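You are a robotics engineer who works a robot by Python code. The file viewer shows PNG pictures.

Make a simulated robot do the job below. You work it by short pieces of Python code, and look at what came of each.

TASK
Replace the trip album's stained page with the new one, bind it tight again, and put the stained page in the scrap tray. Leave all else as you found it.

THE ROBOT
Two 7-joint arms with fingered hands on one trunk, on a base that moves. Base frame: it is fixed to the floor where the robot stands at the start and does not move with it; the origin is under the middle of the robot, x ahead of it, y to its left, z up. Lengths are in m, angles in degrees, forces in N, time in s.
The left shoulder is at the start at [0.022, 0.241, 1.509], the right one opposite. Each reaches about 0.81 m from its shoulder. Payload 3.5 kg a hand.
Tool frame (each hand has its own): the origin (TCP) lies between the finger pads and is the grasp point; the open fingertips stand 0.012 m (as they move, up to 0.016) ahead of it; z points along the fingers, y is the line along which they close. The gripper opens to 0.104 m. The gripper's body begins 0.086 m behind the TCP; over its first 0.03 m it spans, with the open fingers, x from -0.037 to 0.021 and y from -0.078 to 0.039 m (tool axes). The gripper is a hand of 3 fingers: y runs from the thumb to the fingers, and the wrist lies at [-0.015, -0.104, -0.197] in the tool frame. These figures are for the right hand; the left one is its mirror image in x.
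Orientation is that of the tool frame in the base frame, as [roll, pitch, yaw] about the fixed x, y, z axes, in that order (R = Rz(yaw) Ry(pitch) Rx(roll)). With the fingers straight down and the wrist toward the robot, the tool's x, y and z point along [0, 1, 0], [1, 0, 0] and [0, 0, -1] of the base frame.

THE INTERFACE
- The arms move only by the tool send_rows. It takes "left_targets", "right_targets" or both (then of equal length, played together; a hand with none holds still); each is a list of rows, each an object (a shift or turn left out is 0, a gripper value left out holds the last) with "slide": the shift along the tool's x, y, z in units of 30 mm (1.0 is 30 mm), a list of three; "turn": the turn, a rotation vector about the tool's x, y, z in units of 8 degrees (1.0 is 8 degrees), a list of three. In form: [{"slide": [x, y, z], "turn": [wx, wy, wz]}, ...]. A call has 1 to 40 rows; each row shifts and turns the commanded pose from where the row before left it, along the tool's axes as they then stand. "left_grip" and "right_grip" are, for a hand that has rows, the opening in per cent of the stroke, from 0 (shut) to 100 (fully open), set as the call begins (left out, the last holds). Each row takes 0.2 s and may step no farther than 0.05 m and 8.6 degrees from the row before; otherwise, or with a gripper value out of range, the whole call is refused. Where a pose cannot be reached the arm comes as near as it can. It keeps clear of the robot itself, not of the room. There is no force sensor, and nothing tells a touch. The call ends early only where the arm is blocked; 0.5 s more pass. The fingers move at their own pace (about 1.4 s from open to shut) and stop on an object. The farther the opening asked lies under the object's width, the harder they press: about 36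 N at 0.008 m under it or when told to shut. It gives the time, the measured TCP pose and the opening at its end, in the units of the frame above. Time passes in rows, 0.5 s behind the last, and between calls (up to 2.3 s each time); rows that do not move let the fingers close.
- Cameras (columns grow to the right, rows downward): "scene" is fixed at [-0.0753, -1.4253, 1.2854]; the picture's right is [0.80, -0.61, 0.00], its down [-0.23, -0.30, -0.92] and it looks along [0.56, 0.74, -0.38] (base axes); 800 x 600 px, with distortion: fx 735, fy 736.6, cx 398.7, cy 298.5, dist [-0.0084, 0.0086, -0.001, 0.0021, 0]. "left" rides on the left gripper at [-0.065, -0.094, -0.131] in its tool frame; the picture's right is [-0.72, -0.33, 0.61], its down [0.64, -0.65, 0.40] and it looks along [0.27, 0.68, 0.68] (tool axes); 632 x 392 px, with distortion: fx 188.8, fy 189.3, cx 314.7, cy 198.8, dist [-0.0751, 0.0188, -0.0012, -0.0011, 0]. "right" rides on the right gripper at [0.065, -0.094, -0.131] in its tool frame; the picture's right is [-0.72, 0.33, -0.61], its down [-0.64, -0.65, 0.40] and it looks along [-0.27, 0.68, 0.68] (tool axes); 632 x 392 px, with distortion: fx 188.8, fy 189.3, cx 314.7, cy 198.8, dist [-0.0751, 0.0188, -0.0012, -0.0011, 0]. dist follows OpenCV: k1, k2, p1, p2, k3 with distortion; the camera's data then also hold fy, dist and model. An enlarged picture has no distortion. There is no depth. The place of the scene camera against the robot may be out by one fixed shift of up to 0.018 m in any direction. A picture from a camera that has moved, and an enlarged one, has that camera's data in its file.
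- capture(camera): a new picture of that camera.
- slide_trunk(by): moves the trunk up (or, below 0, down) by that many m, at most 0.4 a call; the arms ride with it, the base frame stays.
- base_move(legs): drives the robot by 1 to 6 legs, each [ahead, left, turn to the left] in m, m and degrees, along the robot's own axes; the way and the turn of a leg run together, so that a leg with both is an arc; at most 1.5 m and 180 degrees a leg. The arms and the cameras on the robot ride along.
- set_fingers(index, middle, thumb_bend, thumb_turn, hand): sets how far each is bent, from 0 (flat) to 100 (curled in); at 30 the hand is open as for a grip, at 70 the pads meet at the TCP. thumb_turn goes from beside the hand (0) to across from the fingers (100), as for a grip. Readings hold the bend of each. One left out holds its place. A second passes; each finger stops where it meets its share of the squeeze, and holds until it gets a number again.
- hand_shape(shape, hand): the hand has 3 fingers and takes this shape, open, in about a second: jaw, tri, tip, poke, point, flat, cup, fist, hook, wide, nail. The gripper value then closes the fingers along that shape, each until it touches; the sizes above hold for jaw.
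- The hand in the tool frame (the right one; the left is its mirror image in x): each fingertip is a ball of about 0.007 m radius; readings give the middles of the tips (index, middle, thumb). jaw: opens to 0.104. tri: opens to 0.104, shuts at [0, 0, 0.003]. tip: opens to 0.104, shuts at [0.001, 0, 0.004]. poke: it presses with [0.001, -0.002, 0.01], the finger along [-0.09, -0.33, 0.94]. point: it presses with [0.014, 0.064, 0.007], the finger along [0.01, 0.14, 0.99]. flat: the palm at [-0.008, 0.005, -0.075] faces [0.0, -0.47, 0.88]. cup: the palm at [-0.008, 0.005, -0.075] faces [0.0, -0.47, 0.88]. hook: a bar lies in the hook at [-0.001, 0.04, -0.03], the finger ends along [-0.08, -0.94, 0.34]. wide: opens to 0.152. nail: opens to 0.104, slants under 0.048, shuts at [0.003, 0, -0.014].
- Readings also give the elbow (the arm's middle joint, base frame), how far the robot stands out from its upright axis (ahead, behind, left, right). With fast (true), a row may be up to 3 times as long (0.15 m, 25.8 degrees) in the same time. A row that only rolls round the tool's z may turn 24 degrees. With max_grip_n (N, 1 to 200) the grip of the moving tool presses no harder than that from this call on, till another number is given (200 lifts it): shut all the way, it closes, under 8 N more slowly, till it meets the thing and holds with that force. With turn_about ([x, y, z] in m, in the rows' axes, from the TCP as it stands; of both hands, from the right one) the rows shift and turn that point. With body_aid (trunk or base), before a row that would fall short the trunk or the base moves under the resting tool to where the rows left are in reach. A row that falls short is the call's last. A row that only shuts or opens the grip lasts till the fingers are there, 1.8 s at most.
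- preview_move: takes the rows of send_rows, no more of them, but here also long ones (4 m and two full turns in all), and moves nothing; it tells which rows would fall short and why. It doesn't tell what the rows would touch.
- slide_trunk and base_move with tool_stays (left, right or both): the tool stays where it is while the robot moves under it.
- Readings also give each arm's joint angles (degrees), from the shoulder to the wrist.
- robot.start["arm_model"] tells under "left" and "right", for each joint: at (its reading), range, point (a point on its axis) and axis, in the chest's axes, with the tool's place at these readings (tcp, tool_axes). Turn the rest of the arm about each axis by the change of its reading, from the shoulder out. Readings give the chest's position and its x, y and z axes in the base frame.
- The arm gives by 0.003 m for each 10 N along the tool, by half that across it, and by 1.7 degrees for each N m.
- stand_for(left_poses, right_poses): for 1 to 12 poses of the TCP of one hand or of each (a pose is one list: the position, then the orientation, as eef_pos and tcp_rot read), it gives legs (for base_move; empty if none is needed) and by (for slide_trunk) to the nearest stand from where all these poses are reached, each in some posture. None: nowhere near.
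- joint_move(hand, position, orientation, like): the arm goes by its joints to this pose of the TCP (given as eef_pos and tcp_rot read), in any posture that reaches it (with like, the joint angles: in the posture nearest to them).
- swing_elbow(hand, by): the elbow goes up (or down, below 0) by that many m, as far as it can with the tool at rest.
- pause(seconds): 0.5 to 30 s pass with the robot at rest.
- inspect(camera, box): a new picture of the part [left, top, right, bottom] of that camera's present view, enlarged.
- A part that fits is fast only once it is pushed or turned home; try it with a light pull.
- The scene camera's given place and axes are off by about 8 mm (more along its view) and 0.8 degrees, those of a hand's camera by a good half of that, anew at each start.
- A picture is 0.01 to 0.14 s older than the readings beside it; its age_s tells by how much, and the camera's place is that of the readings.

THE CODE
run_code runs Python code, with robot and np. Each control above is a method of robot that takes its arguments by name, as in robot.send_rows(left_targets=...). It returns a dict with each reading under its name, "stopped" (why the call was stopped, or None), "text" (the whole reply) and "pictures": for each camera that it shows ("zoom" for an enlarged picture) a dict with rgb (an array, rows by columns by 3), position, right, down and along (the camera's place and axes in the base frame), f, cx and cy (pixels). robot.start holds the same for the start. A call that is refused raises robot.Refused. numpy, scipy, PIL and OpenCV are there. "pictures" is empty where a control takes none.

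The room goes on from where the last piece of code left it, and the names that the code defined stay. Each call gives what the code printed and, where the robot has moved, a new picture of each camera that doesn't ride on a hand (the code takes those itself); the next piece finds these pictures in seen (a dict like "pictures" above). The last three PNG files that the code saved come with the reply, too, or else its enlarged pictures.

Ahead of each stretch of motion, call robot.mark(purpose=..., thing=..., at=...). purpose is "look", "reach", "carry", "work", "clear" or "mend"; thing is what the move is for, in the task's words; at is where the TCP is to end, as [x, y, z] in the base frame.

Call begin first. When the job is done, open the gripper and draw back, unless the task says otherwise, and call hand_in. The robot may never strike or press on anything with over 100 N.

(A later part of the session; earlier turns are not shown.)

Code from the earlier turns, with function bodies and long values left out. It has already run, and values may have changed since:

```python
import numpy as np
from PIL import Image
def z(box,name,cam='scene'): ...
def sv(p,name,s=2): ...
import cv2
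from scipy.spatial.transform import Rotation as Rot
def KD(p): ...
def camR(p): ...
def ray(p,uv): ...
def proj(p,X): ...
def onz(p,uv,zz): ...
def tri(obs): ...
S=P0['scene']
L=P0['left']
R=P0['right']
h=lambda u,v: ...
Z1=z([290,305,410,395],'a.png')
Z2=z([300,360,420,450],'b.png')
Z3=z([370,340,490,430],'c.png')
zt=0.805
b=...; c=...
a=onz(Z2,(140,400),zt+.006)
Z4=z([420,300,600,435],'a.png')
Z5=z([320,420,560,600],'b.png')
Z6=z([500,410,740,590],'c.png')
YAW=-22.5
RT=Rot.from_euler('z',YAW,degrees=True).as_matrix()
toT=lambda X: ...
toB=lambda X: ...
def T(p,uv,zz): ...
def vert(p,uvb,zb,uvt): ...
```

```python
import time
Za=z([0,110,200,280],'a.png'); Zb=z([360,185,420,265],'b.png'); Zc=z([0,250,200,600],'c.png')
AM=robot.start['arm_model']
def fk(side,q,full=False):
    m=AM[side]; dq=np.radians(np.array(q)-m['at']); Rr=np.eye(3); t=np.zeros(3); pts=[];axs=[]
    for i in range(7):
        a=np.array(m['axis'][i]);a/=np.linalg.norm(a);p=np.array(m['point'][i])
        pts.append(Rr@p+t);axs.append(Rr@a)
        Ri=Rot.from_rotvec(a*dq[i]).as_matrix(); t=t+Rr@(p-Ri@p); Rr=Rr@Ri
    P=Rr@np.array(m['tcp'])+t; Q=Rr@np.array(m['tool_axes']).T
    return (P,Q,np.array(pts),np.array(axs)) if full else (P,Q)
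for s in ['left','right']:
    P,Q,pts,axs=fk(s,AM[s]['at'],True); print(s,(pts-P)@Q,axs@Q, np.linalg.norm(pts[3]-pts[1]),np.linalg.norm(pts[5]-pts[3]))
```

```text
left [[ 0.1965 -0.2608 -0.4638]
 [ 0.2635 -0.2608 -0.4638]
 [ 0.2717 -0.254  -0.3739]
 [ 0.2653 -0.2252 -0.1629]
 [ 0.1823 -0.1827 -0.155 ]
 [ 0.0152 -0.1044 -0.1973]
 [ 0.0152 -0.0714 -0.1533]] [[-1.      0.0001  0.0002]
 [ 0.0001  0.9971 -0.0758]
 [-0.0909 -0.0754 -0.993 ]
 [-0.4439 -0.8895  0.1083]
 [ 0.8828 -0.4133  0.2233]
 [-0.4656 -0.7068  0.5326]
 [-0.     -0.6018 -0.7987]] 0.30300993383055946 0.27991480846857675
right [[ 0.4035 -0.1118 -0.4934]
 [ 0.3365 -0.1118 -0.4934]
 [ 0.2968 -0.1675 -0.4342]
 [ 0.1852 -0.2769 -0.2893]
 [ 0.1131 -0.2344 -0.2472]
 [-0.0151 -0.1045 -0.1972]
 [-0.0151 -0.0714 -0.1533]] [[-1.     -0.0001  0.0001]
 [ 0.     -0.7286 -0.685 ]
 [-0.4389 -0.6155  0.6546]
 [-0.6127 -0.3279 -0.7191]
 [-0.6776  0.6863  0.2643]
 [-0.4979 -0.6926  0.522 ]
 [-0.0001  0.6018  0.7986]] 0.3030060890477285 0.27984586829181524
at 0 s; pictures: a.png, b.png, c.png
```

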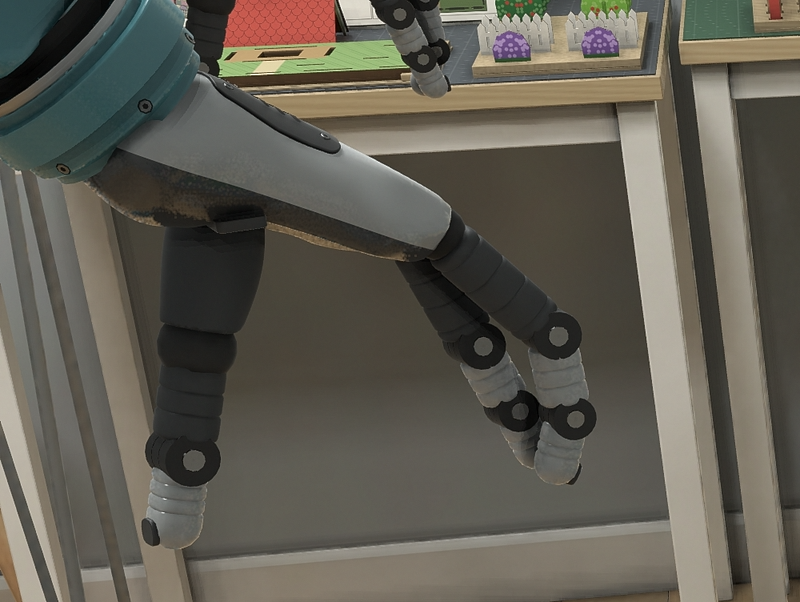

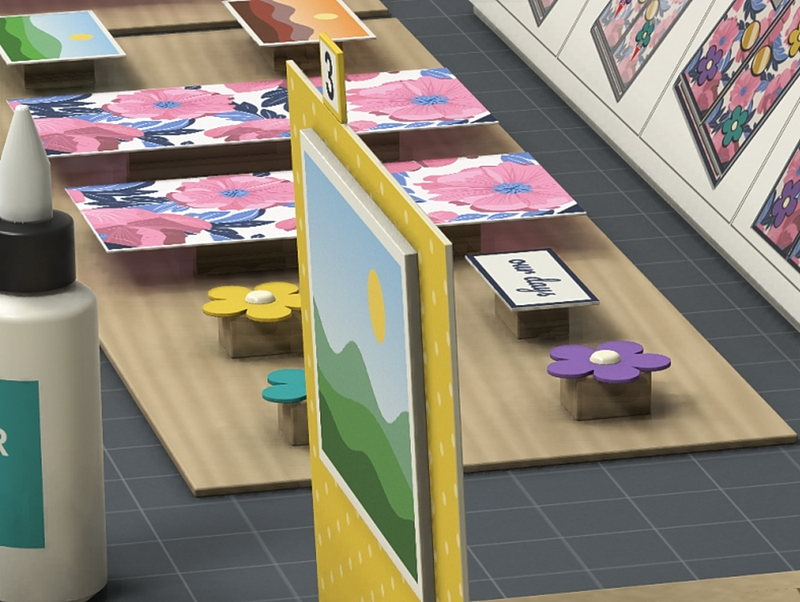

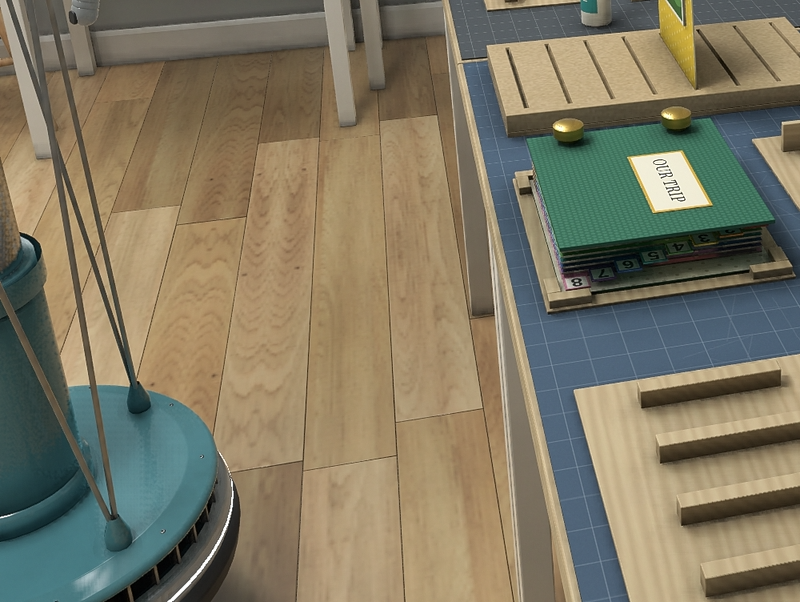

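```python
from scipy.optimize import least_squares
def zz_(box,cam='scene'): return robot.inspect(camera=cam,box=[int(b) for b in box])['pictures']['zoom']
segs=[]
lsd=cv2.createLineSegmentDetector(cv2.LSD_REFINE_ADV)
tiles=[]
for x0 in [260,440,600]:
  for y0 in [170,310,450]:
    p=zz_([x0,y0,x0+200,y0+150]); tiles.append(p)
for b in [[330,0,530,150],[150,100,350,250],[150,230,350,380],[200,400,400,550]]: tiles.append(zz_(b))
for p in tiles:
    g=cv2.cvtColor(p['rgb'],cv2.COLOR_RGB2GRAY)
    ls=lsd.detect(g)[0]
    if ls is None: continue
    for l in ls.reshape(-1,4):
        Ln=np.hypot(l[2]-l[0],l[3]-l[1])
        if Ln>70:
            a=np.array([(l[0]-p['cx'])/p['f'],(l[1]-p['cy'])/p['f'],1]);b=np.array([(l[2]-p['cx'])/p['f'],(l[3]-p['cy'])/p['f'],1])
            segs.append((a/np.linalg.norm(a),b/np.linalg.norm(b),Ln))
print(len(segs))
A_=np.array([s[0] for s in segs]);B_=np.array([s[1] for s in segs]);Ls=np.array([s[2] for s in segs])
R0=RT.T@camR(S)  # cam->table
def res(w,asg=None):
    Rc=Rot.from_rotvec(w).as_matrix()@R0
    out=[]
    for k in range(3):
        d=Rc[k]; m=(A_+B_)/2; n=np.cross(m,d); n/=np.linalg.norm(n,axis=1)[:,None]
        out.append(((B_-A_)*n).sum(1)*2940)
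    out=np.array(out).T
    return out if asg is None else out[np.arange(len(out)),asg]
w=np.zeros(3)
for th in [0.03,0.015,0.008,0.006]:
    o=res(w); asg=np.abs(o).argmin(1); ok=np.abs(o).min(1)/Ls<th
    sol=least_squares(lambda w:res(w,asg)[ok],w,loss='cauchy',f_scale=0.3); w=sol.x
    print(np.degrees(w),[(ok&(asg==k)).sum() for k in range(3)],np.median(np.abs(res(w,asg)[ok])))
J=sol.jac; print(np.degrees(np.sqrt(np.diag(np.linalg.inv(J.T@J)))*0.3))
W_SCENE=w.copy()
Image.fromarray(tiles[1]['rgb']).save('a.png')
```

```text
986
[-0.4012  0.5767  0.6139] [np.int64(345), np.int64(190), np.int64(73)] 0.07319113755124657
[-0.4033  0.5776  0.6167] [np.int64(343), np.int64(235), np.int64(72)] 0.07763740107758013
[-0.4034  0.5776  0.6166] [np.int64(338), np.int64(231), np.int64(69)] 0.07568641129987955
[-0.4035  0.5776  0.6162] [np.int64(332), np.int64(226), np.int64(69)] 0.07302343310756534
[0.009  0.0054 0.0047]
at 0 s; pictures: a.png
```

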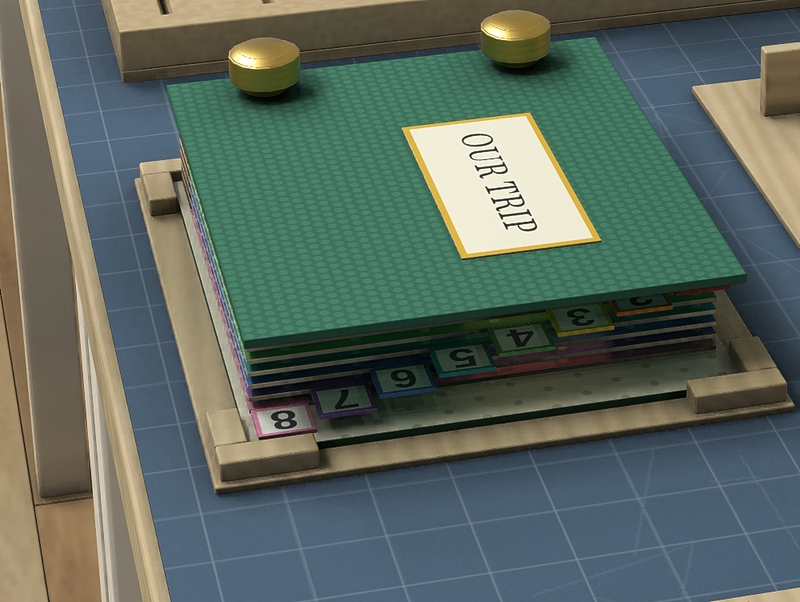

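```python
def crop(p,box,name=None,s=3,pts=None):
    im=Image.fromarray(p['rgb']).crop(box); im=im.resize((im.width*s,im.height*s),Image.BICUBIC)
    if pts is not None:
        from PIL import ImageDraw
        d=ImageDraw.Draw(im)
        for q in pts:
            x=(q[0]+.5-box[0])*s;y=(q[1]+.5-box[1])*s; d.line([x-5,y,x+5,y],fill=(255,0,0));d.line([x,y-5,x,y+5],fill=(255,0,0))
    if name: im.save(name)
    return im
def pose(rd,side):
    return np.array(rd[side+'_eef_pos']),Rot.from_euler('xyz',rd[side+'_tcp_rot'],degrees=True).as_matrix()
def tips(rd,side):
    P,Q=pose(rd,side); return P+np.array(rd[side+'_fingertips'])@Q.T
rd0=robot.start
F1=zz_([30,190,170,295]); F2=zz_([20,70,160,175])
crop(F1,(0,0,800,600),'a.png',1,proj(F1,tips(rd0,'right'))); crop(F2,(0,0,800,600),'b.png',1,proj(F2,tips(rd0,'left')))
print(proj(F1,tips(rd0,'right')),proj(F2,tips(rd0,'left')),F1['f'])
```

```text
[[659.6564 293.4695]
 [695.0906 310.6946]
 [ 74.6391 404.8902]] [[573.3833 389.2373]
 [559.926  381.5017]
 [181.6868 421.6591]] 4166.5
at 0 s; pictures: a.png, b.png
```

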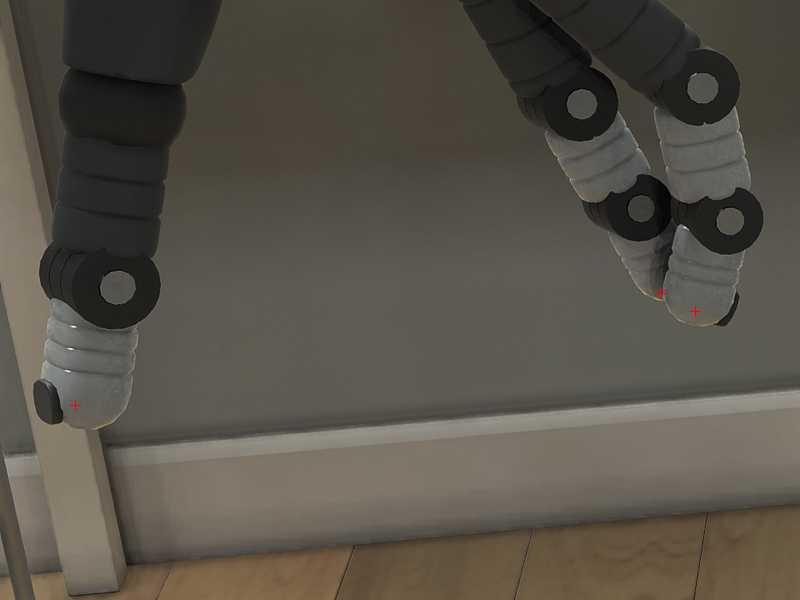

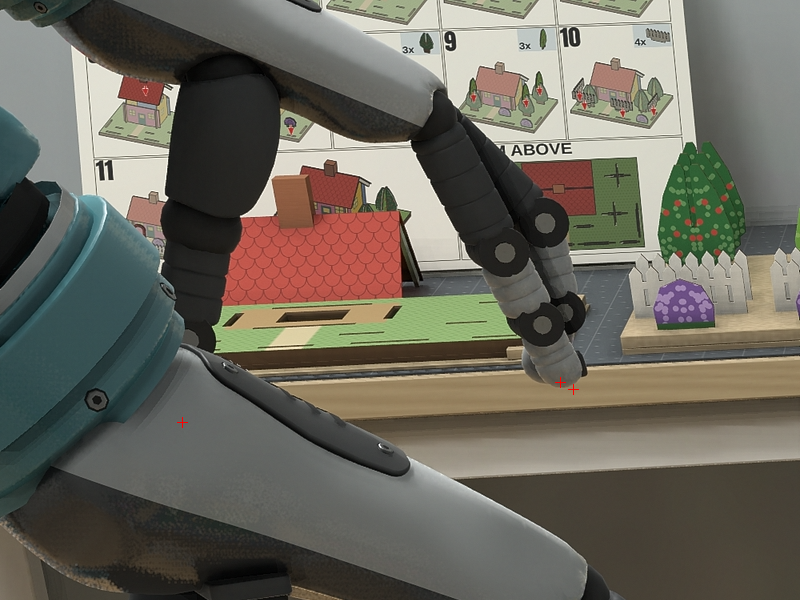

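```python
RTC=Rot.from_rotvec(W_SCENE).as_matrix()@R0   # cam -> true table axes
def camvec(p,uv):
    K,D=KD(p)
    n=cv2.undistortPointsIter(np.array([[uv]],float),K,D,None,None,(cv2.TERM_CRITERIA_COUNT|cv2.TERM_CRITERIA_EPS,100,1e-10))[0,0]
    return np.array([n[0],n[1],1.])
tr=tips(rd0,'right');tl=tips(rd0,'left')
SOBS=[(camvec(F1,(88,388)),tr[2]),(camvec(F1,(698,295)),tr[1]),(camvec(F2,(558,367)),tl[0])]
def fitscene(SOBS):
    def f(x):
        Rc=Rot.from_euler('z',x[3],degrees=True).as_matrix()@RTC; r=[]
        for v,X in SOBS:
            Xc=(X-x[:3])@Rc; r+=list((Xc[:2]-v[:2]*Xc[2])/0.0007)
        r+=list((x[:3]-S['position'])/0.012); r.append((x[3]+23.1)/0.6); return np.array(r)
    s=least_squares(f,list(S['position'])+[-23.1]); return s
s=fitscene(SOBS); print(s.x,s.x[:3]-S['position'],s.fun, np.sqrt(np.diag(np.linalg.inv(s.jac.T@s.jac))))
SC=s.x.copy()
def setframe(SC):
    global YAW,RT
    YAW=SC[3]; RT=Rot.from_euler('z',YAW,degrees=True).as_matrix()
setframe(SC)
def fs(p):
    q=dict(p); Rc=Rot.from_euler('z',SC[3],degrees=True).as_matrix()@RTC
    q['position']=SC[:3].copy(); q['right'],q['down'],q['along']=Rc.T; return q
Sx=fs(S)
for n,o in [('page bottom far',[(Sx,(379.0,265.7)),(L,h(877,107)),(R,h(600,199))]),('page bottom near',[(Sx,(401,301)),(L,h(1035,6)),(R,h(647,275))]),('page top near',[(Sx,(397,217.5)),(R,h(708,214))]),
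 ('rack top front far',[(Sx,(279.5,276.5)),(L,h(924,195)),(R,h(500,193))]),('rack top front near',[(Sx,(290.5,317)),(L,h(1214,42)),(R,h(572,305))]),('table corner',[(Sx,(262,286)),(L,h(921,237)),(R,h(466,194))])]:
    X,e=tri(o); print(n,toT(X),e)
for zt in [0.8,0.805,0.81]:
  print(zt,'jig',T(fs(Z2),(93,492),zt),T(fs(Z3),(592,486),zt),T(fs(Z1),(25,333),zt+.003))
  zz=zt+.041
  print('cover',T(fs(Z2),(140,236),zz),T(fs(Z3),(511,257),zz),T(fs(Z1),(79,175),zz),T(fs(Z1),(790,95),zz))
  print('grid',T(fs(Z2),(206,478),zt),T(fs(Z2),(343,461),zt),T(fs(Z2),(480,441),zt),T(fs(Z2),(616,421),zt))
```

```text
[ -0.0821  -1.4262   1.2878 -23.609 ] [-0.0068 -0.0009  0.0024] [-0.8969  0.6995  0.6658 -1.5149  0.2074  0.8139 -0.5694 -0.0718  0.2037 -0.8483] [0.0016 0.0041 0.0012 0.0784]
page bottom far [ 0.7587 -0.1402  0.8324] [0.0018, 0.0068, 0.0085]
page bottom near [ 0.7608 -0.2883  0.8276] [0.004, 0.0059, 0.0095]
page top near [ 0.7569 -0.2859  0.9665] [0.0047, 0.0047]
rack top front far [ 0.5832 -0.1246  0.822 ] [0.0005, 0.0036, 0.0038]
rack top front near [ 0.5832 -0.3031  0.8239] [0.0016, 0.0036, 0.0052]
table corner [ 0.5516 -0.1073  0.8003] [0.0006, 0.004, 0.0034]
0.8 jig [ 0.5752 -0.5959  0.8   ] [ 0.7563 -0.5958  0.8   ] [ 0.5753 -0.3919  0.803 ]
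cover [ 0.5883 -0.5791  0.841 ] [ 0.7451 -0.5787  0.841 ] [ 0.5886 -0.3961  0.841 ] [ 0.7448 -0.3961  0.841 ]
grid [ 0.5955 -0.5967  0.8   ] [ 0.6203 -0.5976  0.8   ] [ 0.6455 -0.5975  0.8   ] [ 0.671  -0.5974  0.8   ]
0.805 jig [ 0.5744 -0.6036  0.805 ] [ 0.7536 -0.6034  0.805 ] [ 0.5745 -0.4016  0.808 ]
cover [ 0.5872 -0.5876  0.846 ] [ 0.7423 -0.5872  0.846 ] [ 0.5876 -0.4067  0.846 ] [ 0.742  -0.4067  0.846 ]
grid [ 0.5945 -0.6043  0.805 ] [ 0.619  -0.6052  0.805 ] [ 0.644  -0.6051  0.805 ] [ 0.6692 -0.605   0.805 ]
0.81 jig [ 0.5736 -0.6112  0.81  ] [ 0.7509 -0.611   0.81  ] [ 0.5736 -0.4114  0.813 ]
cover [ 0.5862 -0.5961  0.851 ] [ 0.7396 -0.5957  0.851 ] [ 0.5866 -0.4172  0.851 ] [ 0.7392 -0.4172  0.851 ]
grid [ 0.5935 -0.6119  0.81  ] [ 0.6177 -0.6128  0.81  ] [ 0.6425 -0.6127  0.81  ] [ 0.6674 -0.6126  0.81  ]
at 0 s; pictures: none, as the robot has not moved
```

```python
zt=0.80
def rv2R(a,t):
    K=np.array([[0,-a[2],a[1]],[a[2],0,-a[0]],[-a[1],a[0],0]]); return np.eye(3)+np.sin(t)*K+(1-np.cos(t))*K@K
AX={s:np.array([np.array(a)/np.linalg.norm(a) for a in AM[s]['axis']]) for s in AM}
PT={s:np.array(AM[s]['point']) for s in AM}
TA={s:(lambda u,_,v:u@v)(*np.linalg.svd(np.array(AM[s]['tool_axes']).T)) for s in AM}
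def fk(side,q):
    m=AM[side]; dq=np.radians(np.array(q)-m['at']); Rr=np.eye(3); t=np.zeros(3); pts=[];axs=[]
    for i in range(7):
        a=AX[side][i];p=PT[side][i]
        pts.append(Rr@p+t);axs.append(Rr@a)
        Ri=rv2R(a,dq[i]); t=t+Rr@(p-Ri@p); Rr=Rr@Ri
    return Rr@np.array(m['tcp'])+t,Rr@TA[side],np.array(pts),np.array(axs)
def ik(side,P,Q,q0,it=60,center=0.0):
    rg=np.array(AM[side]['range']); q=np.array(q0,float); mid=rg.mean(1); hw=(rg[:,1]-rg[:,0])/2
    for k in range(it):
        p,r,pts,axs=fk(side,q); e=np.r_[P-p,0.3*Rot.from_matrix(Q@r.T).as_rotvec()]
        J=np.vstack([np.cross(axs,p-pts).T,0.3*axs.T]); Ji=J.T@np.linalg.inv(J@J.T+1e-4*np.eye(6))
        dq=Ji@e
        if center and k<it-8: dq+=(np.eye(7)-np.linalg.pinv(J)@J)@(-center*((q-mid)/hw)**5)
        elif np.linalg.norm(e)<1e-4: break
        dq=np.degrees(dq); dq*=min(1,20/ (np.abs(dq).max()+1e-9)); q=np.clip(q+dq,rg[:,0],rg[:,1])
    p,r,pts,axs=fk(side,q); e=np.r_[P-p,0.3*Rot.from_matrix(Q@r.T).as_rotvec()]
    return q,np.linalg.norm(e),np.minimum(q-rg[:,0],rg[:,1]-q).min(),pts
Rz=lambda d:Rot.from_euler('z',d,degrees=True).as_matrix()
Rx=lambda d:Rot.from_euler('x',d,degrees=True).as_matrix()
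Ry=lambda d:Rot.from_euler('y',d,degrees=True).as_matrix()
QD0=np.array([[0,1,0],[1,0,0],[0,0,-1.]]).T
Qdown=lambda yaw:Rz(yaw)@QD0            # table frame; yaw = heading of tool y
QH0=np.array([[1,0,0],[0,0,-1],[0,1,0.]]).T
Qhor=lambda tilt,yaw=0:Rz(yaw)@Rx(-tilt)@QH0   # fingers toward +v, thumb on top
print(Qhor(20))
def chest(st): return np.array([st[0],st[1],1.51+st[3]]),Rz(st[2])
def best(side,st,P,Q,n=6,seed=0):
    c,Rc=chest(st); rng=np.random.default_rng(seed); out=None
    sg=-1 if side=='left' else 1
    for k in range(n):
        q0=np.array([20,30,sg*30,80,rng.uniform(-150,150),rng.uniform(-90,90),rng.uniform(-150,150)])
        q,e,m,pts=ik(side,Rc.T@(np.array(P)-c),Rc.T@Q,q0,it=45,center=0.5)
        sc=m if e<1e-3 else -e*1000
        if out is None or sc>out[0]: out=(sc,q,pts[3]@Rc.T+c)
    return out
poses={'R edge':('right',(0.70,-0.575,0.83),Qhor(20)),'R rest':('right',(0.89,-0.53,0.84),Qhor(14)),'R new':('right',(0.765,-0.21,0.95),Qdown(0)),
'R tray':('right',(1.0,-0.23,0.87),Qhor(25,-90)),'L edge':('left',(0.70,-0.575,0.83),Qhor(20)),'L edge30':('left',(0.70,-0.575,0.83),Qhor(20,-30)),'L tray':('left',(1.0,-0.23,0.87),Qhor(25,-90)),'L sp':('left',(0.667,-0.407,0.83),Qdown(-90)),'L new':('left',(0.765,-0.21,0.95),Qdown(0))}
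for st in [(0.33,-0.42,0,-0.22),(0.35,-0.5,0,-0.28)]:
    print(st)
    for n,(sd,P,Q) in poses.items():
        sc,q,el=best(sd,st,P,Q); print('  ',n,round(sc,1),q.round(0),el.round(2))
def P6(P,Q): return list(toB(P))+list(Rot.from_matrix(RT@Q).as_euler('xyz',degrees=True))
r=robot.stand_for(right_poses=[P6(*poses[k][1:]) for k in ['R edge','R rest','R new','R tray']],left_poses=[P6(*poses['L sp'][1:])]); print(r['text'])
r=robot.stand_for(right_poses=[P6(*poses[k][1:]) for k in ['R edge','R rest','R new']],left_poses=[P6(*poses['L sp'][1:])]); print(r['text'])
```

```text
[[ 1.      0.      0.    ]
 [ 0.     -0.342   0.9397]
 [ 0.     -0.9397 -0.342 ]]
(0.33, -0.42, 0, -0.22)
   R edge 53.8 [ 27.  47. -58.  90. -98.  55. -67.] [ 0.47 -0.86  1.1 ]
   R rest -24.5 [  60.    2.  107.    2.  118.   69. -114.] [ 0.61 -0.7   1.13]
   R new -68.3 [ 63. -23. -86.  50.  25. -80.  82.] [ 0.59 -0.52  1.17]
   R tray -258.8 [  52.  -19.  -37.   26.  -10.  -64. -128.] [ 0.58 -0.55  1.14]
   L edge -317.3 [  54.  -18.  -98.   25. -131.  105.  162.] [ 0.57 -0.3   1.12]
   L edge30 -263.4 [  51.  -23. -111.   29. -133.   97.  143.] [ 0.55 -0.32  1.11]
   L tray 30.4 [  67.    9.  -97.   32. -112.   41.   37.] [ 0.63 -0.16  1.17]
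   L sp 47.3 [ 33.  24. -64.  93.  63. -58. -40.] [ 0.52 -0.08  1.06]
   L new 24.4 [ 17.  31. -27. 120.  16. -87.  37.] [ 0.45 -0.04  1.04]
(0.35, -0.5, 0, -0.28)
   R edge 37.3 [ 14.  32. -35. 107.  60. -78. 128.] [ 0.46 -0.89  0.98]
   R rest 37.6 [ 57.  15. -69.  43. -81.  62. -79.] [ 0.63 -0.79  1.08]
   R new -178.6 [ 73. -23. -88.  51.  34. -89.  87.] [ 0.62 -0.6   1.15]
   R tray -377.4 [  67.  -23.  -90.    5. -139.   60.   64.] [ 0.62 -0.6   1.13]
   L edge -271.9 [ 57. -23. -81.   2.  36. -91. -36.] [ 0.6  -0.4   1.09]
   L edge30 -124.7 [  50.  -23.  -92.   39.   31. -102.  -43.] [ 0.57 -0.4   1.06]
   L tray 46.4 [  72.   31.  -94.   62. -118.   49.   42.] [ 0.63 -0.13  1.14]
   L sp 32.6 [ 28.  39. -53. 111.  68. -66. -39.] [ 0.5  -0.09  1.02]
   L new 16.6 [ 19.  53. -22. 127.  37. -84.  42.] [ 0.46 -0.02  1.06]
legs: [[0.15, -0.375, 0.0]]
by: -0.5
legs: [[0.225, -0.525, 0.0]]
by: -0.2
at 0 s; pictures: scene
```

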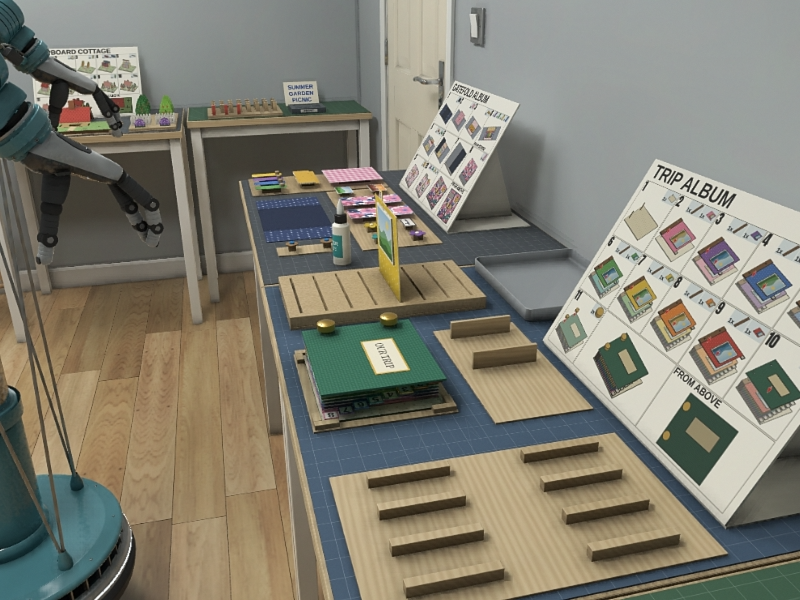

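```python
print('legs',T(R,h(400,425),0),T(R,h(385,405),0),T(L,h(950,445),0),T(L,h(922,450),0),T(R,h(532,645),0))
print('base rim',T(R,h(203,420),0.1),T(L,h(980,592),0.1))
poses={'R edge':('right',(0.71,-0.575,0.83),Qhor(20)),'R edge up':('right',(0.70,-0.55,0.93),Qhor(5)),'R rest':('right',(0.89,-0.53,0.84),Qhor(14)),'R new':('right',(0.765,-0.21,0.95),Qdown(0)),'R new up':('right',(0.765,-0.21,1.0),Qdown(0)),
'R tray':('right',(1.0,-0.23,0.87),Qhor(25,-90)),'L sp':('left',(0.667,-0.407,0.83),Qdown(-90))}
for st in [(0.33,-0.33,23.6,-0.25),(0.33,-0.33,35,-0.25),(0.35,-0.38,23.6,-0.28),(0.33,-0.38,23.6,-0.18),(0.33,-0.42,10,-0.2)]:
    print(st)
    for n,(sd,P,Q) in poses.items():
        sc,q,el=best(sd,st,P,Q); print('  ',n,round(sc,1),q.round(0),el.round(2))
```

```text
legs [ 0.6027 -0.1449  0.    ] [ 0.5944 -0.0746  0.    ] [ 0.5749 -0.1376 -0.    ] [ 0.5792 -0.0753  0.    ] [ 0.5977 -0.8707  0.    ]
base rim [ 0.2444 -0.0119  0.1   ] [ 0.2359 -0.0681  0.1   ]
(0.33, -0.33, 23.6, -0.25)
   R edge 32.1 [-34.  38.  25. 103.  78. -77.  96.] [ 0.42 -0.76  1.05]
   R edge up 28.4 [-38.  36.  36. 112.  95. -84.  99.] [ 0.41 -0.77  1.06]
   R rest 48.9 [ 20.  56. -30.  60. -74.  66. -93.] [ 0.62 -0.73  1.1 ]
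   R new 17.5 [ 76.  19. -96. 105.  40. -97. 111.] [ 0.73 -0.49  1.18]
   R new up 21.5 [  91.   18. -103.  108.   53.  -93.  116.] [ 0.74 -0.49  1.26]
   R tray 24.6 [  71.    2. -102.   32. -118.   54.   70.] [ 0.7  -0.41  1.16]
   L sp 9.9 [ 53. -13. -90.  61.  81. -53. -48.] [ 0.5  -0.1   1.09]
(0.33, -0.33, 35, -0.25)
   R edge 25.3 [-41.  20.  46. 105.  74. -86.  89.] [ 0.42 -0.71  1.04]
   R edge up 20.8 [-45.  20.  54. 114.  94. -91.  94.] [ 0.41 -0.72  1.05]
   R rest 50.7 [-15.  60.   2.  70. -71.  63. -94.] [ 0.62 -0.74  1.11]
   R new 14.7 [  78.   32.  -99.  116.   43. -100.  121.] [ 0.78 -0.47  1.2 ]
   R new up 17.5 [  93.   31. -106.  119.   55.  -97.  125.] [ 0.78 -0.47  1.27]
   R tray 43.3 [  55.   24.  -67.   61.   32.  -72. -106.] [ 0.74 -0.46  1.11]
   L sp -47.7 [ 51. -23. -91.  46. -95.  57. 119.] [ 0.46 -0.12  1.09]
(0.35, -0.38, 23.6, -0.28)
   R edge 27.4 [-36.  35.  24. 117.  73. -78. 108.] [ 0.43 -0.81  1.02]
   R edge up 18.8 [-38.  34.  35. 125.  91. -82. 110.] [ 0.42 -0.81  1.03]
   R rest 54.3 [ 16.  59. -29.  78. -78.  61. -78.] [ 0.63 -0.8   1.08]
   R new 20.5 [  87.    8. -102.   98.   52.  -94.  117.] [ 0.75 -0.48  1.21]
   R new up 22.9 [  98.    8. -105.  100.   62.  -92.  118.] [ 0.75 -0.48  1.27]
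   R tray 15.2 [  73.   -8. -102.   23. -116.   57.   68.] [ 0.69 -0.42  1.14]
   L sp 22.2 [ 60.  -1. -93.  80.  83. -52. -39.] [ 0.52 -0.08  1.08]
(0.33, -0.38, 23.6, -0.18)
   R edge 41.0 [-25.  56. -13.  94. -91.  44. -80.] [ 0.5  -0.84  1.16]
   R edge up 33.9 [-32.  34.  20. 106.  88. -73.  96.] [ 0.42 -0.8   1.11]
   R rest 42.5 [  26.   42.  -34.   45.  -79.   62. -100.] [ 0.63 -0.72  1.13]
   R new 17.8 [ 32.  -3. -50.  86. -13. -97.  69.] [ 0.59 -0.49  1.09]
   R new up 15.9 [ 66.   9. -86.  91.  30. -99. 102.] [ 0.71 -0.5   1.21]
   R tray -50.2 [  61.  -15.  -29.    2.   -7.  -45. -123.] [ 0.65 -0.4   1.21]
   L sp 13.2 [ 48. -10. -91.  52. -93.  48. 117.] [ 0.48 -0.14  1.14]
(0.33, -0.42, 10, -0.2)
   R edge 51.4 [ 11.  53. -44.  93. -98.  50. -68.] [ 0.49 -0.87  1.12]
   R edge up 39.3 [ -4.  47. -16. 105.  89. -63. 108.] [ 0.44 -0.86  1.1 ]
   R rest 16.4 [  50.   19.  -51.   18.  -80.   66. -106.] [ 0.64 -0.69  1.14]
   R new 6.6 [ 61. -16. -84.  60.  22. -85.  88.] [ 0.61 -0.5   1.17]
   R new up 8.2 [ 71. -15. -89.  66.  34. -89.  92.] [ 0.64 -0.5   1.22]
   R tray -127.4 [  61.  -23.  -98.    8. -128.   47.   64.] [ 0.59 -0.47  1.18]
   L sp 38.1 [ 49.  15. -88.  79.  79. -46. -46.] [ 0.52 -0.09  1.12]
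at 0 s; pictures: none, as the robot has not moved
```

```python
def track(side,st,path,q0):
    c,Rc=chest(st); q=np.array(q0,float); out=[]
    for P,Q in path:
        q,e,m,pts=ik(side,Rc.T@(np.array(P)-c),Rc.T@Q,q,it=16,center=0.15)
        out.append((q.copy(),e,m,pts[3]@Rc.T+c))
    return out
def yawrange(side,st,P,y0=0):
    c,Rc=chest(st)
    q0=[0,35,0,100,40,-80,0] if side=='right' else [20,20,-50,100,-10,-80,30]
    q,e,m,_=ik(side,Rc.T@(np.array(P)-c),Rc.T@Qdown(y0),q0,it=60,center=.3)
    res=[]
    for sg in [-1,1]:
        ys=np.arange(y0,y0+sg*300,sg*8); o=track(side,st,[(P,Qdown(y)) for y in ys],q)
        k=next((i for i,x in enumerate(o) if x[1]>1e-3 or x[2]<2),len(o)); res.append((int(ys[max(k-1,0)]),o[max(k-1,0)][0].round(0)))
    return res
for st in [(0.34,-0.37,20,-0.1),(0.34,-0.37,20,-0.2),(0.34,-0.37,20,-0.27),(0.33,-0.45,0,-0.2)]:
    for side in ['right','left']:
        for P in [(0.622,-0.407,0.85),(0.712,-0.407,0.85)]:
            print(st,side,P[0],yawrange(side,st,P,20 if side=='right' else -20))
```

```text
(0.34, -0.37, 20, -0.1) right 0.622 [(-100, array([  -1.,  -20.,  -15.,   74.,  -44., -107.,  138.])), (284, array([  56.,    4., -125.,   81.,   63.,  -90., -168.]))]
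(0.34, -0.37, 20, -0.1) right 0.712 [(-140, array([  29.,  -21.,   19.,   42.,  -39., -104.,  164.])), (236, array([  52.,    6., -101.,   46.,   77.,  -91., -168.]))]
(0.34, -0.37, 20, -0.1) left 0.622 [(-116, array([ 39., -18., -81.,  32.,  83., -61., -98.])), (28, array([  7., -18., -71.,  58., -37., -74.,  90.]))]
(0.34, -0.37, 20, -0.1) left 0.712 [(-68, array([ 40., -16., -83.,  33.,  77., -34., -54.])), (4, array([ 25., -19., -76.,  46., -16., -54.,  71.]))]
(0.34, -0.37, 20, -0.2) right 0.622 [(-76, array([ -12.,  -21.,  -24.,  102.,  -60., -111.,  104.])), (316, array([  78.,    0., -138.,  112.,   62.,  -90., -169.]))]
(0.34, -0.37, 20, -0.2) right 0.712 [(-84, array([   6.,  -21.,  -13.,   88.,  -54., -112.,  107.])), (268, array([  72.,   13., -118.,   85.,   80.,  -94., -169.]))]
(0.34, -0.37, 20, -0.2) left 0.622 [(-148, array([  51.,  -20.,  -87.,   42.,   88.,  -84., -108.])), (36, array([  4., -19., -68.,  79., -40., -94.,  81.]))]
(0.34, -0.37, 20, -0.2) left 0.712 [(-100, array([ 51., -15., -78.,  41.,  86., -62., -76.])), (20, array([ 28., -18., -77.,  68., -13., -83.,  79.]))]
(0.34, -0.37, 20, -0.27) right 0.622 [(-52, array([ -18.,  -19.,  -33.,  121.,  -67., -107.,   76.])), (316, array([  90.,    0., -134.,  124.,   72.,  -90., -167.]))]
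(0.34, -0.37, 20, -0.27) right 0.712 [(-60, array([   0.,  -20.,  -20.,  108.,  -60., -110.,   77.])), (276, array([  84.,   15., -120.,   99.,   85.,  -96., -169.]))]
(0.34, -0.37, 20, -0.27) left 0.622 [(-156, array([  60.,  -19.,  -89.,   54.,   97.,  -90., -104.])), (28, array([   5.,  -18.,  -69.,   94.,  -39., -101.,   66.]))]
(0.34, -0.37, 20, -0.27) left 0.712 [(-116, array([ 60., -17., -79.,  42.,  93., -75., -84.])), (28, array([ 37., -19., -79.,  76.,  -4., -99.,  86.]))]
(0.33, -0.45, 0, -0.2) right 0.622 [(-44, array([   1.,  -19.,  -53.,   83.,  -48., -101.,   90.])), (220, array([  57.,  -21., -101.,   41.,   85., -102., -153.]))]
(0.33, -0.45, 0, -0.2) right 0.712 [(-52, array([  25.,  -20.,  -55.,   62.,  -26., -103.,  104.])), (148, array([  57.,  -15.,  -75.,   21.,   91.,  -84., -119.]))]
(0.33, -0.45, 0, -0.2) left 0.622 [(-260, array([  68.,   -7., -118.,   78.,   81.,  -98., -167.])), (68, array([  -5.,  -19.,  -39.,   91.,  -56., -106.,   96.]))]
(0.33, -0.45, 0, -0.2) left 0.712 [(-212, array([  60.,  -16.,  -95.,   24.,   82., -102., -168.])), (76, array([  17.,  -20.,  -35.,   69.,  -40., -109.,  107.]))]
at 0 s; pictures: none, as the robot has not moved
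```

```python
from scipy.spatial.transform import Slerp
def lin(a,b,n):
    s=Slerp([0,1],Rot.from_matrix([a[1],b[1]])); return [(np.array(a[0])*(1-t)+np.array(b[0])*t,s(t).as_matrix()) for t in np.linspace(0,1,n+1)[1:]]
def Qpage(tilt,pyaw=0,yaw=0): return Rz(yaw)@Rx(-tilt)@Rz(pyaw)@QH0
for st in [(0.345,-0.37,20,-0.22),(0.345,-0.37,20,-0.30),(0.35,-0.36,26,-0.27)]:
  for py in [-15,-30]:
    way=[((0.712,-0.407,0.85),Qdown(0)),((0.71,-0.6,0.92),Qdown(-70)),((0.71,-0.6,0.83),Qpage(22)),((0.69,-0.55,0.86),Qpage(12,py)),((0.69,-0.55,0.92),Qpage(12,py)),((0.95,-0.5,0.95),Qpage(15,py)),((1.03,-0.28,0.86),Qpage(22,py)),((0.9,-0.33,1.02),Qdown(-60)),((0.765,-0.21,1.02),Qdown(0)),((0.765,-0.21,0.95),Qdown(0))]
    c,Rc=chest(st); q=ik('right',Rc.T@(np.array(way[0][0])-c),Rc.T@way[0][1],[0,35,0,100,40,-80,0],center=.3)[0]
    print(st,py)
    for a,b in zip(way[:-1],way[1:]):
        o=track('right',st,lin(a,b,10),q); q=o[-1][0]
        print('   ',b[0],round(max(x[1] for x in o),4),round(min(x[2] for x in o),1),q.round(0),o[-1][3].round(2))
```

```text
(0.345, -0.37, 20, -0.22) -15
    (0.71, -0.6, 0.92) 0.0 8.6 [  -8.  -13.    6.  132.  -51. -106.   59.] [ 0.41 -0.53  0.99]
    (0.71, -0.6, 0.83) 0.0001 0.4 [-20.  18.  30. 102.  56. -94.  88.] [ 0.42 -0.72  1.02]
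    (0.69, -0.55, 0.86) 0.0 26.5 [-35.  18.  24. 115.  66. -71. 103.] [ 0.35 -0.73  1.04]
    (0.69, -0.55, 0.92) 0.0 17.9 [-36.  19.  29. 126.  68. -78. 112.] [ 0.35 -0.74  1.05]
    (0.95, -0.5, 0.95) 0.0 20.4 [ 21.  37.  -5.  80.  68. -76. 120.] [ 0.61 -0.72  1.07]
    (1.03, -0.28, 0.86) 0.0319 0.0 [ 63.   0. -28.   2.  58. -46. 104.] [ 0.71 -0.48  1.17]
    (0.9, -0.33, 1.02) 1.4083 0.0 [ 170.  -23.  -15.    2.   83. -110. -172.] [ 0.42 -0.47  1.57]
    (0.765, -0.21, 1.02) 0.9787 0.0 [ 170.  -23.  -21.    2.   83. -108. -172.] [ 0.42 -0.46  1.56]
    (0.765, -0.21, 0.95) 1.0266 0.0 [ 170.  -23.  -24.    2.   85. -108. -172.] [ 0.42 -0.46  1.56]
(0.345, -0.37, 20, -0.22) -30
    (0.71, -0.6, 0.92) 0.0 8.6 [  -8.  -13.    6.  132.  -51. -106.   59.] [ 0.41 -0.53  0.99]
    (0.71, -0.6, 0.83) 0.0001 0.4 [-20.  18.  30. 102.  56. -94.  88.] [ 0.42 -0.72  1.02]
    (0.69, -0.55, 0.86) 0.0 23.2 [-38.   4.  27. 121.  57. -64. 107.] [ 0.3  -0.68  1.04]
    (0.69, -0.55, 0.92) 0.0 11.3 [-39.   4.  31. 133.  57. -73. 115.] [ 0.3  -0.68  1.04]
    (0.95, -0.5, 0.95) 0.0 13.2 [ 13.  19.  14.  93.  43. -81. 126.] [ 0.57 -0.66  1.02]
    (1.03, -0.28, 0.86) 0.0 19.8 [ 51.  -3.   4.  24.  15. -44. 125.] [ 0.68 -0.49  1.12]
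    (0.9, -0.33, 1.02) 0.0541 0.0 [  55.   -5.  -35.   64.  -13. -115.   97.] [ 0.67 -0.46  1.14]
    (0.765, -0.21, 1.02) 0.0449 0.0 [  33.  -14.  -41.   97.  -22. -111.   52.] [ 0.58 -0.44  1.06]
    (0.765, -0.21, 0.95) 0.0 4.3 [  33.   -6.  -51.   92.  -13. -104.   65.] [ 0.6  -0.48  1.05]
(0.345, -0.37, 20, -0.3) -15
    (0.71, -0.6, 0.92) 0.0 2.2 [   4.  -20.    8.  141.  -65. -112.   38.] [ 0.46 -0.48  0.93]
    (0.71, -0.6, 0.83) 0.0561 0.0 [ 76.  -4. 123. 115. -67. -98. -10.] [ 0.72 -0.49  1.12]
    (0.69, -0.55, 0.86) 0.0 5.1 [ 89.   6. 142. 129. -64. -93. -22.] [ 0.74 -0.53  1.18]
    (0.69, -0.55, 0.92) 0.0 5.5 [104.   9. 138. 138. -75. -86. -24.] [ 0.74 -0.55  1.26]
    (0.95, -0.5, 0.95) 0.0 9.0 [ 98.  -8. 123.  88. -70. -85.  38.] [ 0.72 -0.47  1.24]
    (1.03, -0.28, 0.86) 0.0 3.5 [ 73. -12.  96.  28. -57. -60.  92.] [ 0.7  -0.46  1.12]
    (0.9, -0.33, 1.02) 0.0729 0.0 [  57.  -23.    0.   66.  -60. -115.   69.] [ 0.64 -0.39  1.08]
    (0.765, -0.21, 1.02) 0.0394 0.0 [  38.  -23.  -32.   99.  -33. -115.   38.] [ 0.58 -0.4   1.01]
    (0.765, -0.21, 0.95) 0.0151 0.0 [  35.  -13.  -42.   97.  -20. -113.   53.] [ 0.59 -0.44  0.99]
(0.345, -0.37, 20, -0.3) -30
    (0.71, -0.6, 0.92) 0.0 2.2 [   4.  -20.    8.  141.  -65. -112.   38.] [ 0.46 -0.48  0.93]
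    (0.71, -0.6, 0.83) 0.0561 0.0 [ 76.  -4. 123. 115. -67. -98. -10.] [ 0.72 -0.49  1.12]
    (0.69, -0.55, 0.86) 0.0075 0.0 [  85.    5.  147.  136.  -48. -101.  -20.] [ 0.74 -0.53  1.16]
    (0.69, -0.55, 0.92) 0.0146 0.0 [103.  15. 145. 144. -60. -90. -29.] [ 0.75 -0.58  1.25]
    (0.95, -0.5, 0.95) 0.0 0.5 [102. -14. 127. 102. -58. -77.  38.] [ 0.71 -0.44  1.25]
    (1.03, -0.28, 0.86) 0.0214 0.0 [ 82. -23. 121.  52. -65. -43.  83.] [ 0.68 -0.4   1.16]
    (0.9, -0.33, 1.02) 0.2022 0.0 [ 123.  -23.  147.   76. -164.  -58.   93.] [ 0.65 -0.41  1.35]
    (0.765, -0.21, 1.02) 0.6349 0.0 [ 170.  -23.  147.  144. -153.   11.   54.] [ 0.48 -0.47  1.49]
    (0.765, -0.21, 0.95) 0.679 0.0 [ 167.  -23.  147.  144. -164.   30.   66.] [ 0.49 -0.46  1.48]
(0.35, -0.36, 26, -0.27) -15
    (0.71, -0.6, 0.92) 0.0069 0.0 [  -5.  -17.   16.  144.  -56. -110.   45.] [ 0.44 -0.49  0.95]
    (0.71, -0.6, 0.83) 0.0161 0.0 [  68.    4.  126.  112.  -62. -100.  -14.] [ 0.74 -0.49  1.11]
    (0.69, -0.55, 0.86) 0.0 2.1 [ 80.  16. 145. 126. -63. -96. -26.] [ 0.77 -0.53  1.17]
    (0.69, -0.55, 0.92) 0.0 2.5 [ 99.  25. 140. 135. -75. -84. -32.] [ 0.78 -0.58  1.26]
    (0.95, -0.5, 0.95) 0.0 7.4 [ 95.  -0. 123.  93. -68. -87.  31.] [ 0.75 -0.46  1.25]
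    (1.03, -0.28, 0.86) 0.0 6.8 [ 71. -14. 100.  46. -51. -63.  79.] [ 0.71 -0.4   1.14]
    (0.9, -0.33, 1.02) 0.0771 0.0 [  48.  -23.    5.   79.  -66. -115.   64.] [ 0.63 -0.36  1.07]
    (0.765, -0.21, 1.02) 0.0147 0.0 [  29.  -23.  -28.  107.  -40. -115.   33.] [ 0.55 -0.38  1.01]
    (0.765, -0.21, 0.95) 0.0018 0.0 [  24.  -14.  -34.  105.  -32. -109.   46.] [ 0.56 -0.43  0.98]
(0.35, -0.36, 26, -0.27) -30
    (0.71, -0.6, 0.92) 0.0069 0.0 [  -5.  -17.   16.  144.  -56. -110.   45.] [ 0.44 -0.49  0.95]
    (0.71, -0.6, 0.83) 0.0161 0.0 [  68.    4.  126.  112.  -62. -100.  -14.] [ 0.74 -0.49  1.11]
    (0.69, -0.55, 0.86) 0.0166 0.0 [  73.   11.  147.  132.  -44. -109.  -20.] [ 0.75 -0.51  1.13]
    (0.69, -0.55, 0.92) 0.0122 0.0 [ 96.  32. 147. 142. -63. -89. -38.] [ 0.77 -0.61  1.24]
    (0.95, -0.5, 0.95) 0.0 0.3 [ 97.  -6. 126. 105. -54. -81.  31.] [ 0.74 -0.43  1.26]
    (1.03, -0.28, 0.86) 0.0066 0.0 [ 77. -23. 115.  62. -50. -48.  74.] [ 0.68 -0.36  1.16]
    (0.9, -0.33, 1.02) 0.1662 0.0 [ 122.  -23.  147.   85. -164.  -51.   94.] [ 0.66 -0.36  1.37]
    (0.765, -0.21, 1.02) 0.5797 0.0 [ 170.  -23.  147.  144. -161.   16.   59.] [ 0.49 -0.44  1.52]
    (0.765, -0.21, 0.95) 0.6095 0.0 [ 148.  -23.  147.  144. -148.   30.   62.] [ 0.58 -0.4   1.47]
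at 0 s; pictures: none, as the robot has not moved
```

```python
LOG=[]   # hand-camera pictures with readings
def show(rd):
    print('t',rd['clock'],'stopped',rd['stopped'])
    for s in ['left','right']:
        P,Q=pose(rd,s); print(s,'T',toT(P),'rot',Rot.from_matrix(RT.T@Q).as_euler('xyz',degrees=True).round(1),'w',rd[s+'_width'],'q',rd[s+'_joint angles'],'el',toT(rd[s+'_elbow']).round(2))
tgt=toB([0.335,-0.385,0]); leg=Rz(2.3)@(tgt-np.array([0.002,-0.0028,0]))
robot.mark(purpose='reach',thing='trip album',at=list(toB([0.66,-0.87,1.015])))
rd=robot.base_move(legs=[[float(leg[0]),float(leg[1]),-4.6]])
print(rd['text']); show(rd); print(toT(list(rd['robot x, y, heading'][:2])+[0]))
P1={c:robot.capture(camera=c)['pictures'][c] for c in ['left','right']}; rd1=rd
sv(P1['left'],'a.png'); sv(P1['right'],'b.png')
```

```text
clock: 3.3
left_eef_pos: [0.4293, -0.5236, 1.0453]
left_tcp_rot: [180.0, 0.0, 85.0]
left_width: 0.1037
left_shape: jaw
left_bend: [30.0, 30.0, 30.0, 97.0]
left_fingertips: [[-0.0058, 0.0589, 0.0035], [0.0105, 0.0598, 0.0034], [0.0001, -0.0594, 0.0017]]
left_joint angles: [4.7, 5.2, -63.5, 105.7, -26.7, -86.0, 62.2]
left_elbow: [0.2253, -0.2381, 1.2064]
right_eef_pos: [0.2316, -1.0618, 1.0151]
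right_tcp_rot: [-180.0, 0.0, 84.9]
right_width: 0.1037
right_shape: jaw
right_bend: [30.0, 30.0, 30.0, 97.0]
right_fingertips: [[0.0062, 0.0577, 0.0037], [-0.0111, 0.0591, 0.0033], [-0.0003, -0.0595, 0.0017]]
right_joint angles: [-42.9, 26.0, 47.0, 87.3, 81.0, -51.4, -60.1]
right_elbow: [-0.0311, -0.8526, 1.3046]
trunk travel left (down, up): [-0.603, 0.151]
robot x, y, heading: [0.1493, -0.4742, -5.0]
stands out: [0.359, 0.24, 0.308, 0.645]
chest position: [0.1499, -0.4761, 1.5104]
chest axes: [[0.9962, -0.0868, -0.0053], [0.0868, 0.9962, 0.0006], [0.0053, -0.001, 1.0]]
t 3.3 stopped None
left T [ 0.6031 -0.3078  1.0453] rot [180.    0.  108.6] w 0.1037 q [4.7, 5.2, -63.5, 105.7, -26.7, -86.0, 62.2] el [ 0.3  -0.13  1.21]
right T [ 0.6375 -0.8802  1.0151] rot [180.    0.  108.5] w 0.1037 q [-42.9, 26.0, 47.0, 87.3, 81.0, -51.4, -60.1] el [ 0.31 -0.79  1.3 ]
[ 0.3267 -0.3747  0.    ]
at 3 s; pictures: scene, a.png, b.png
```

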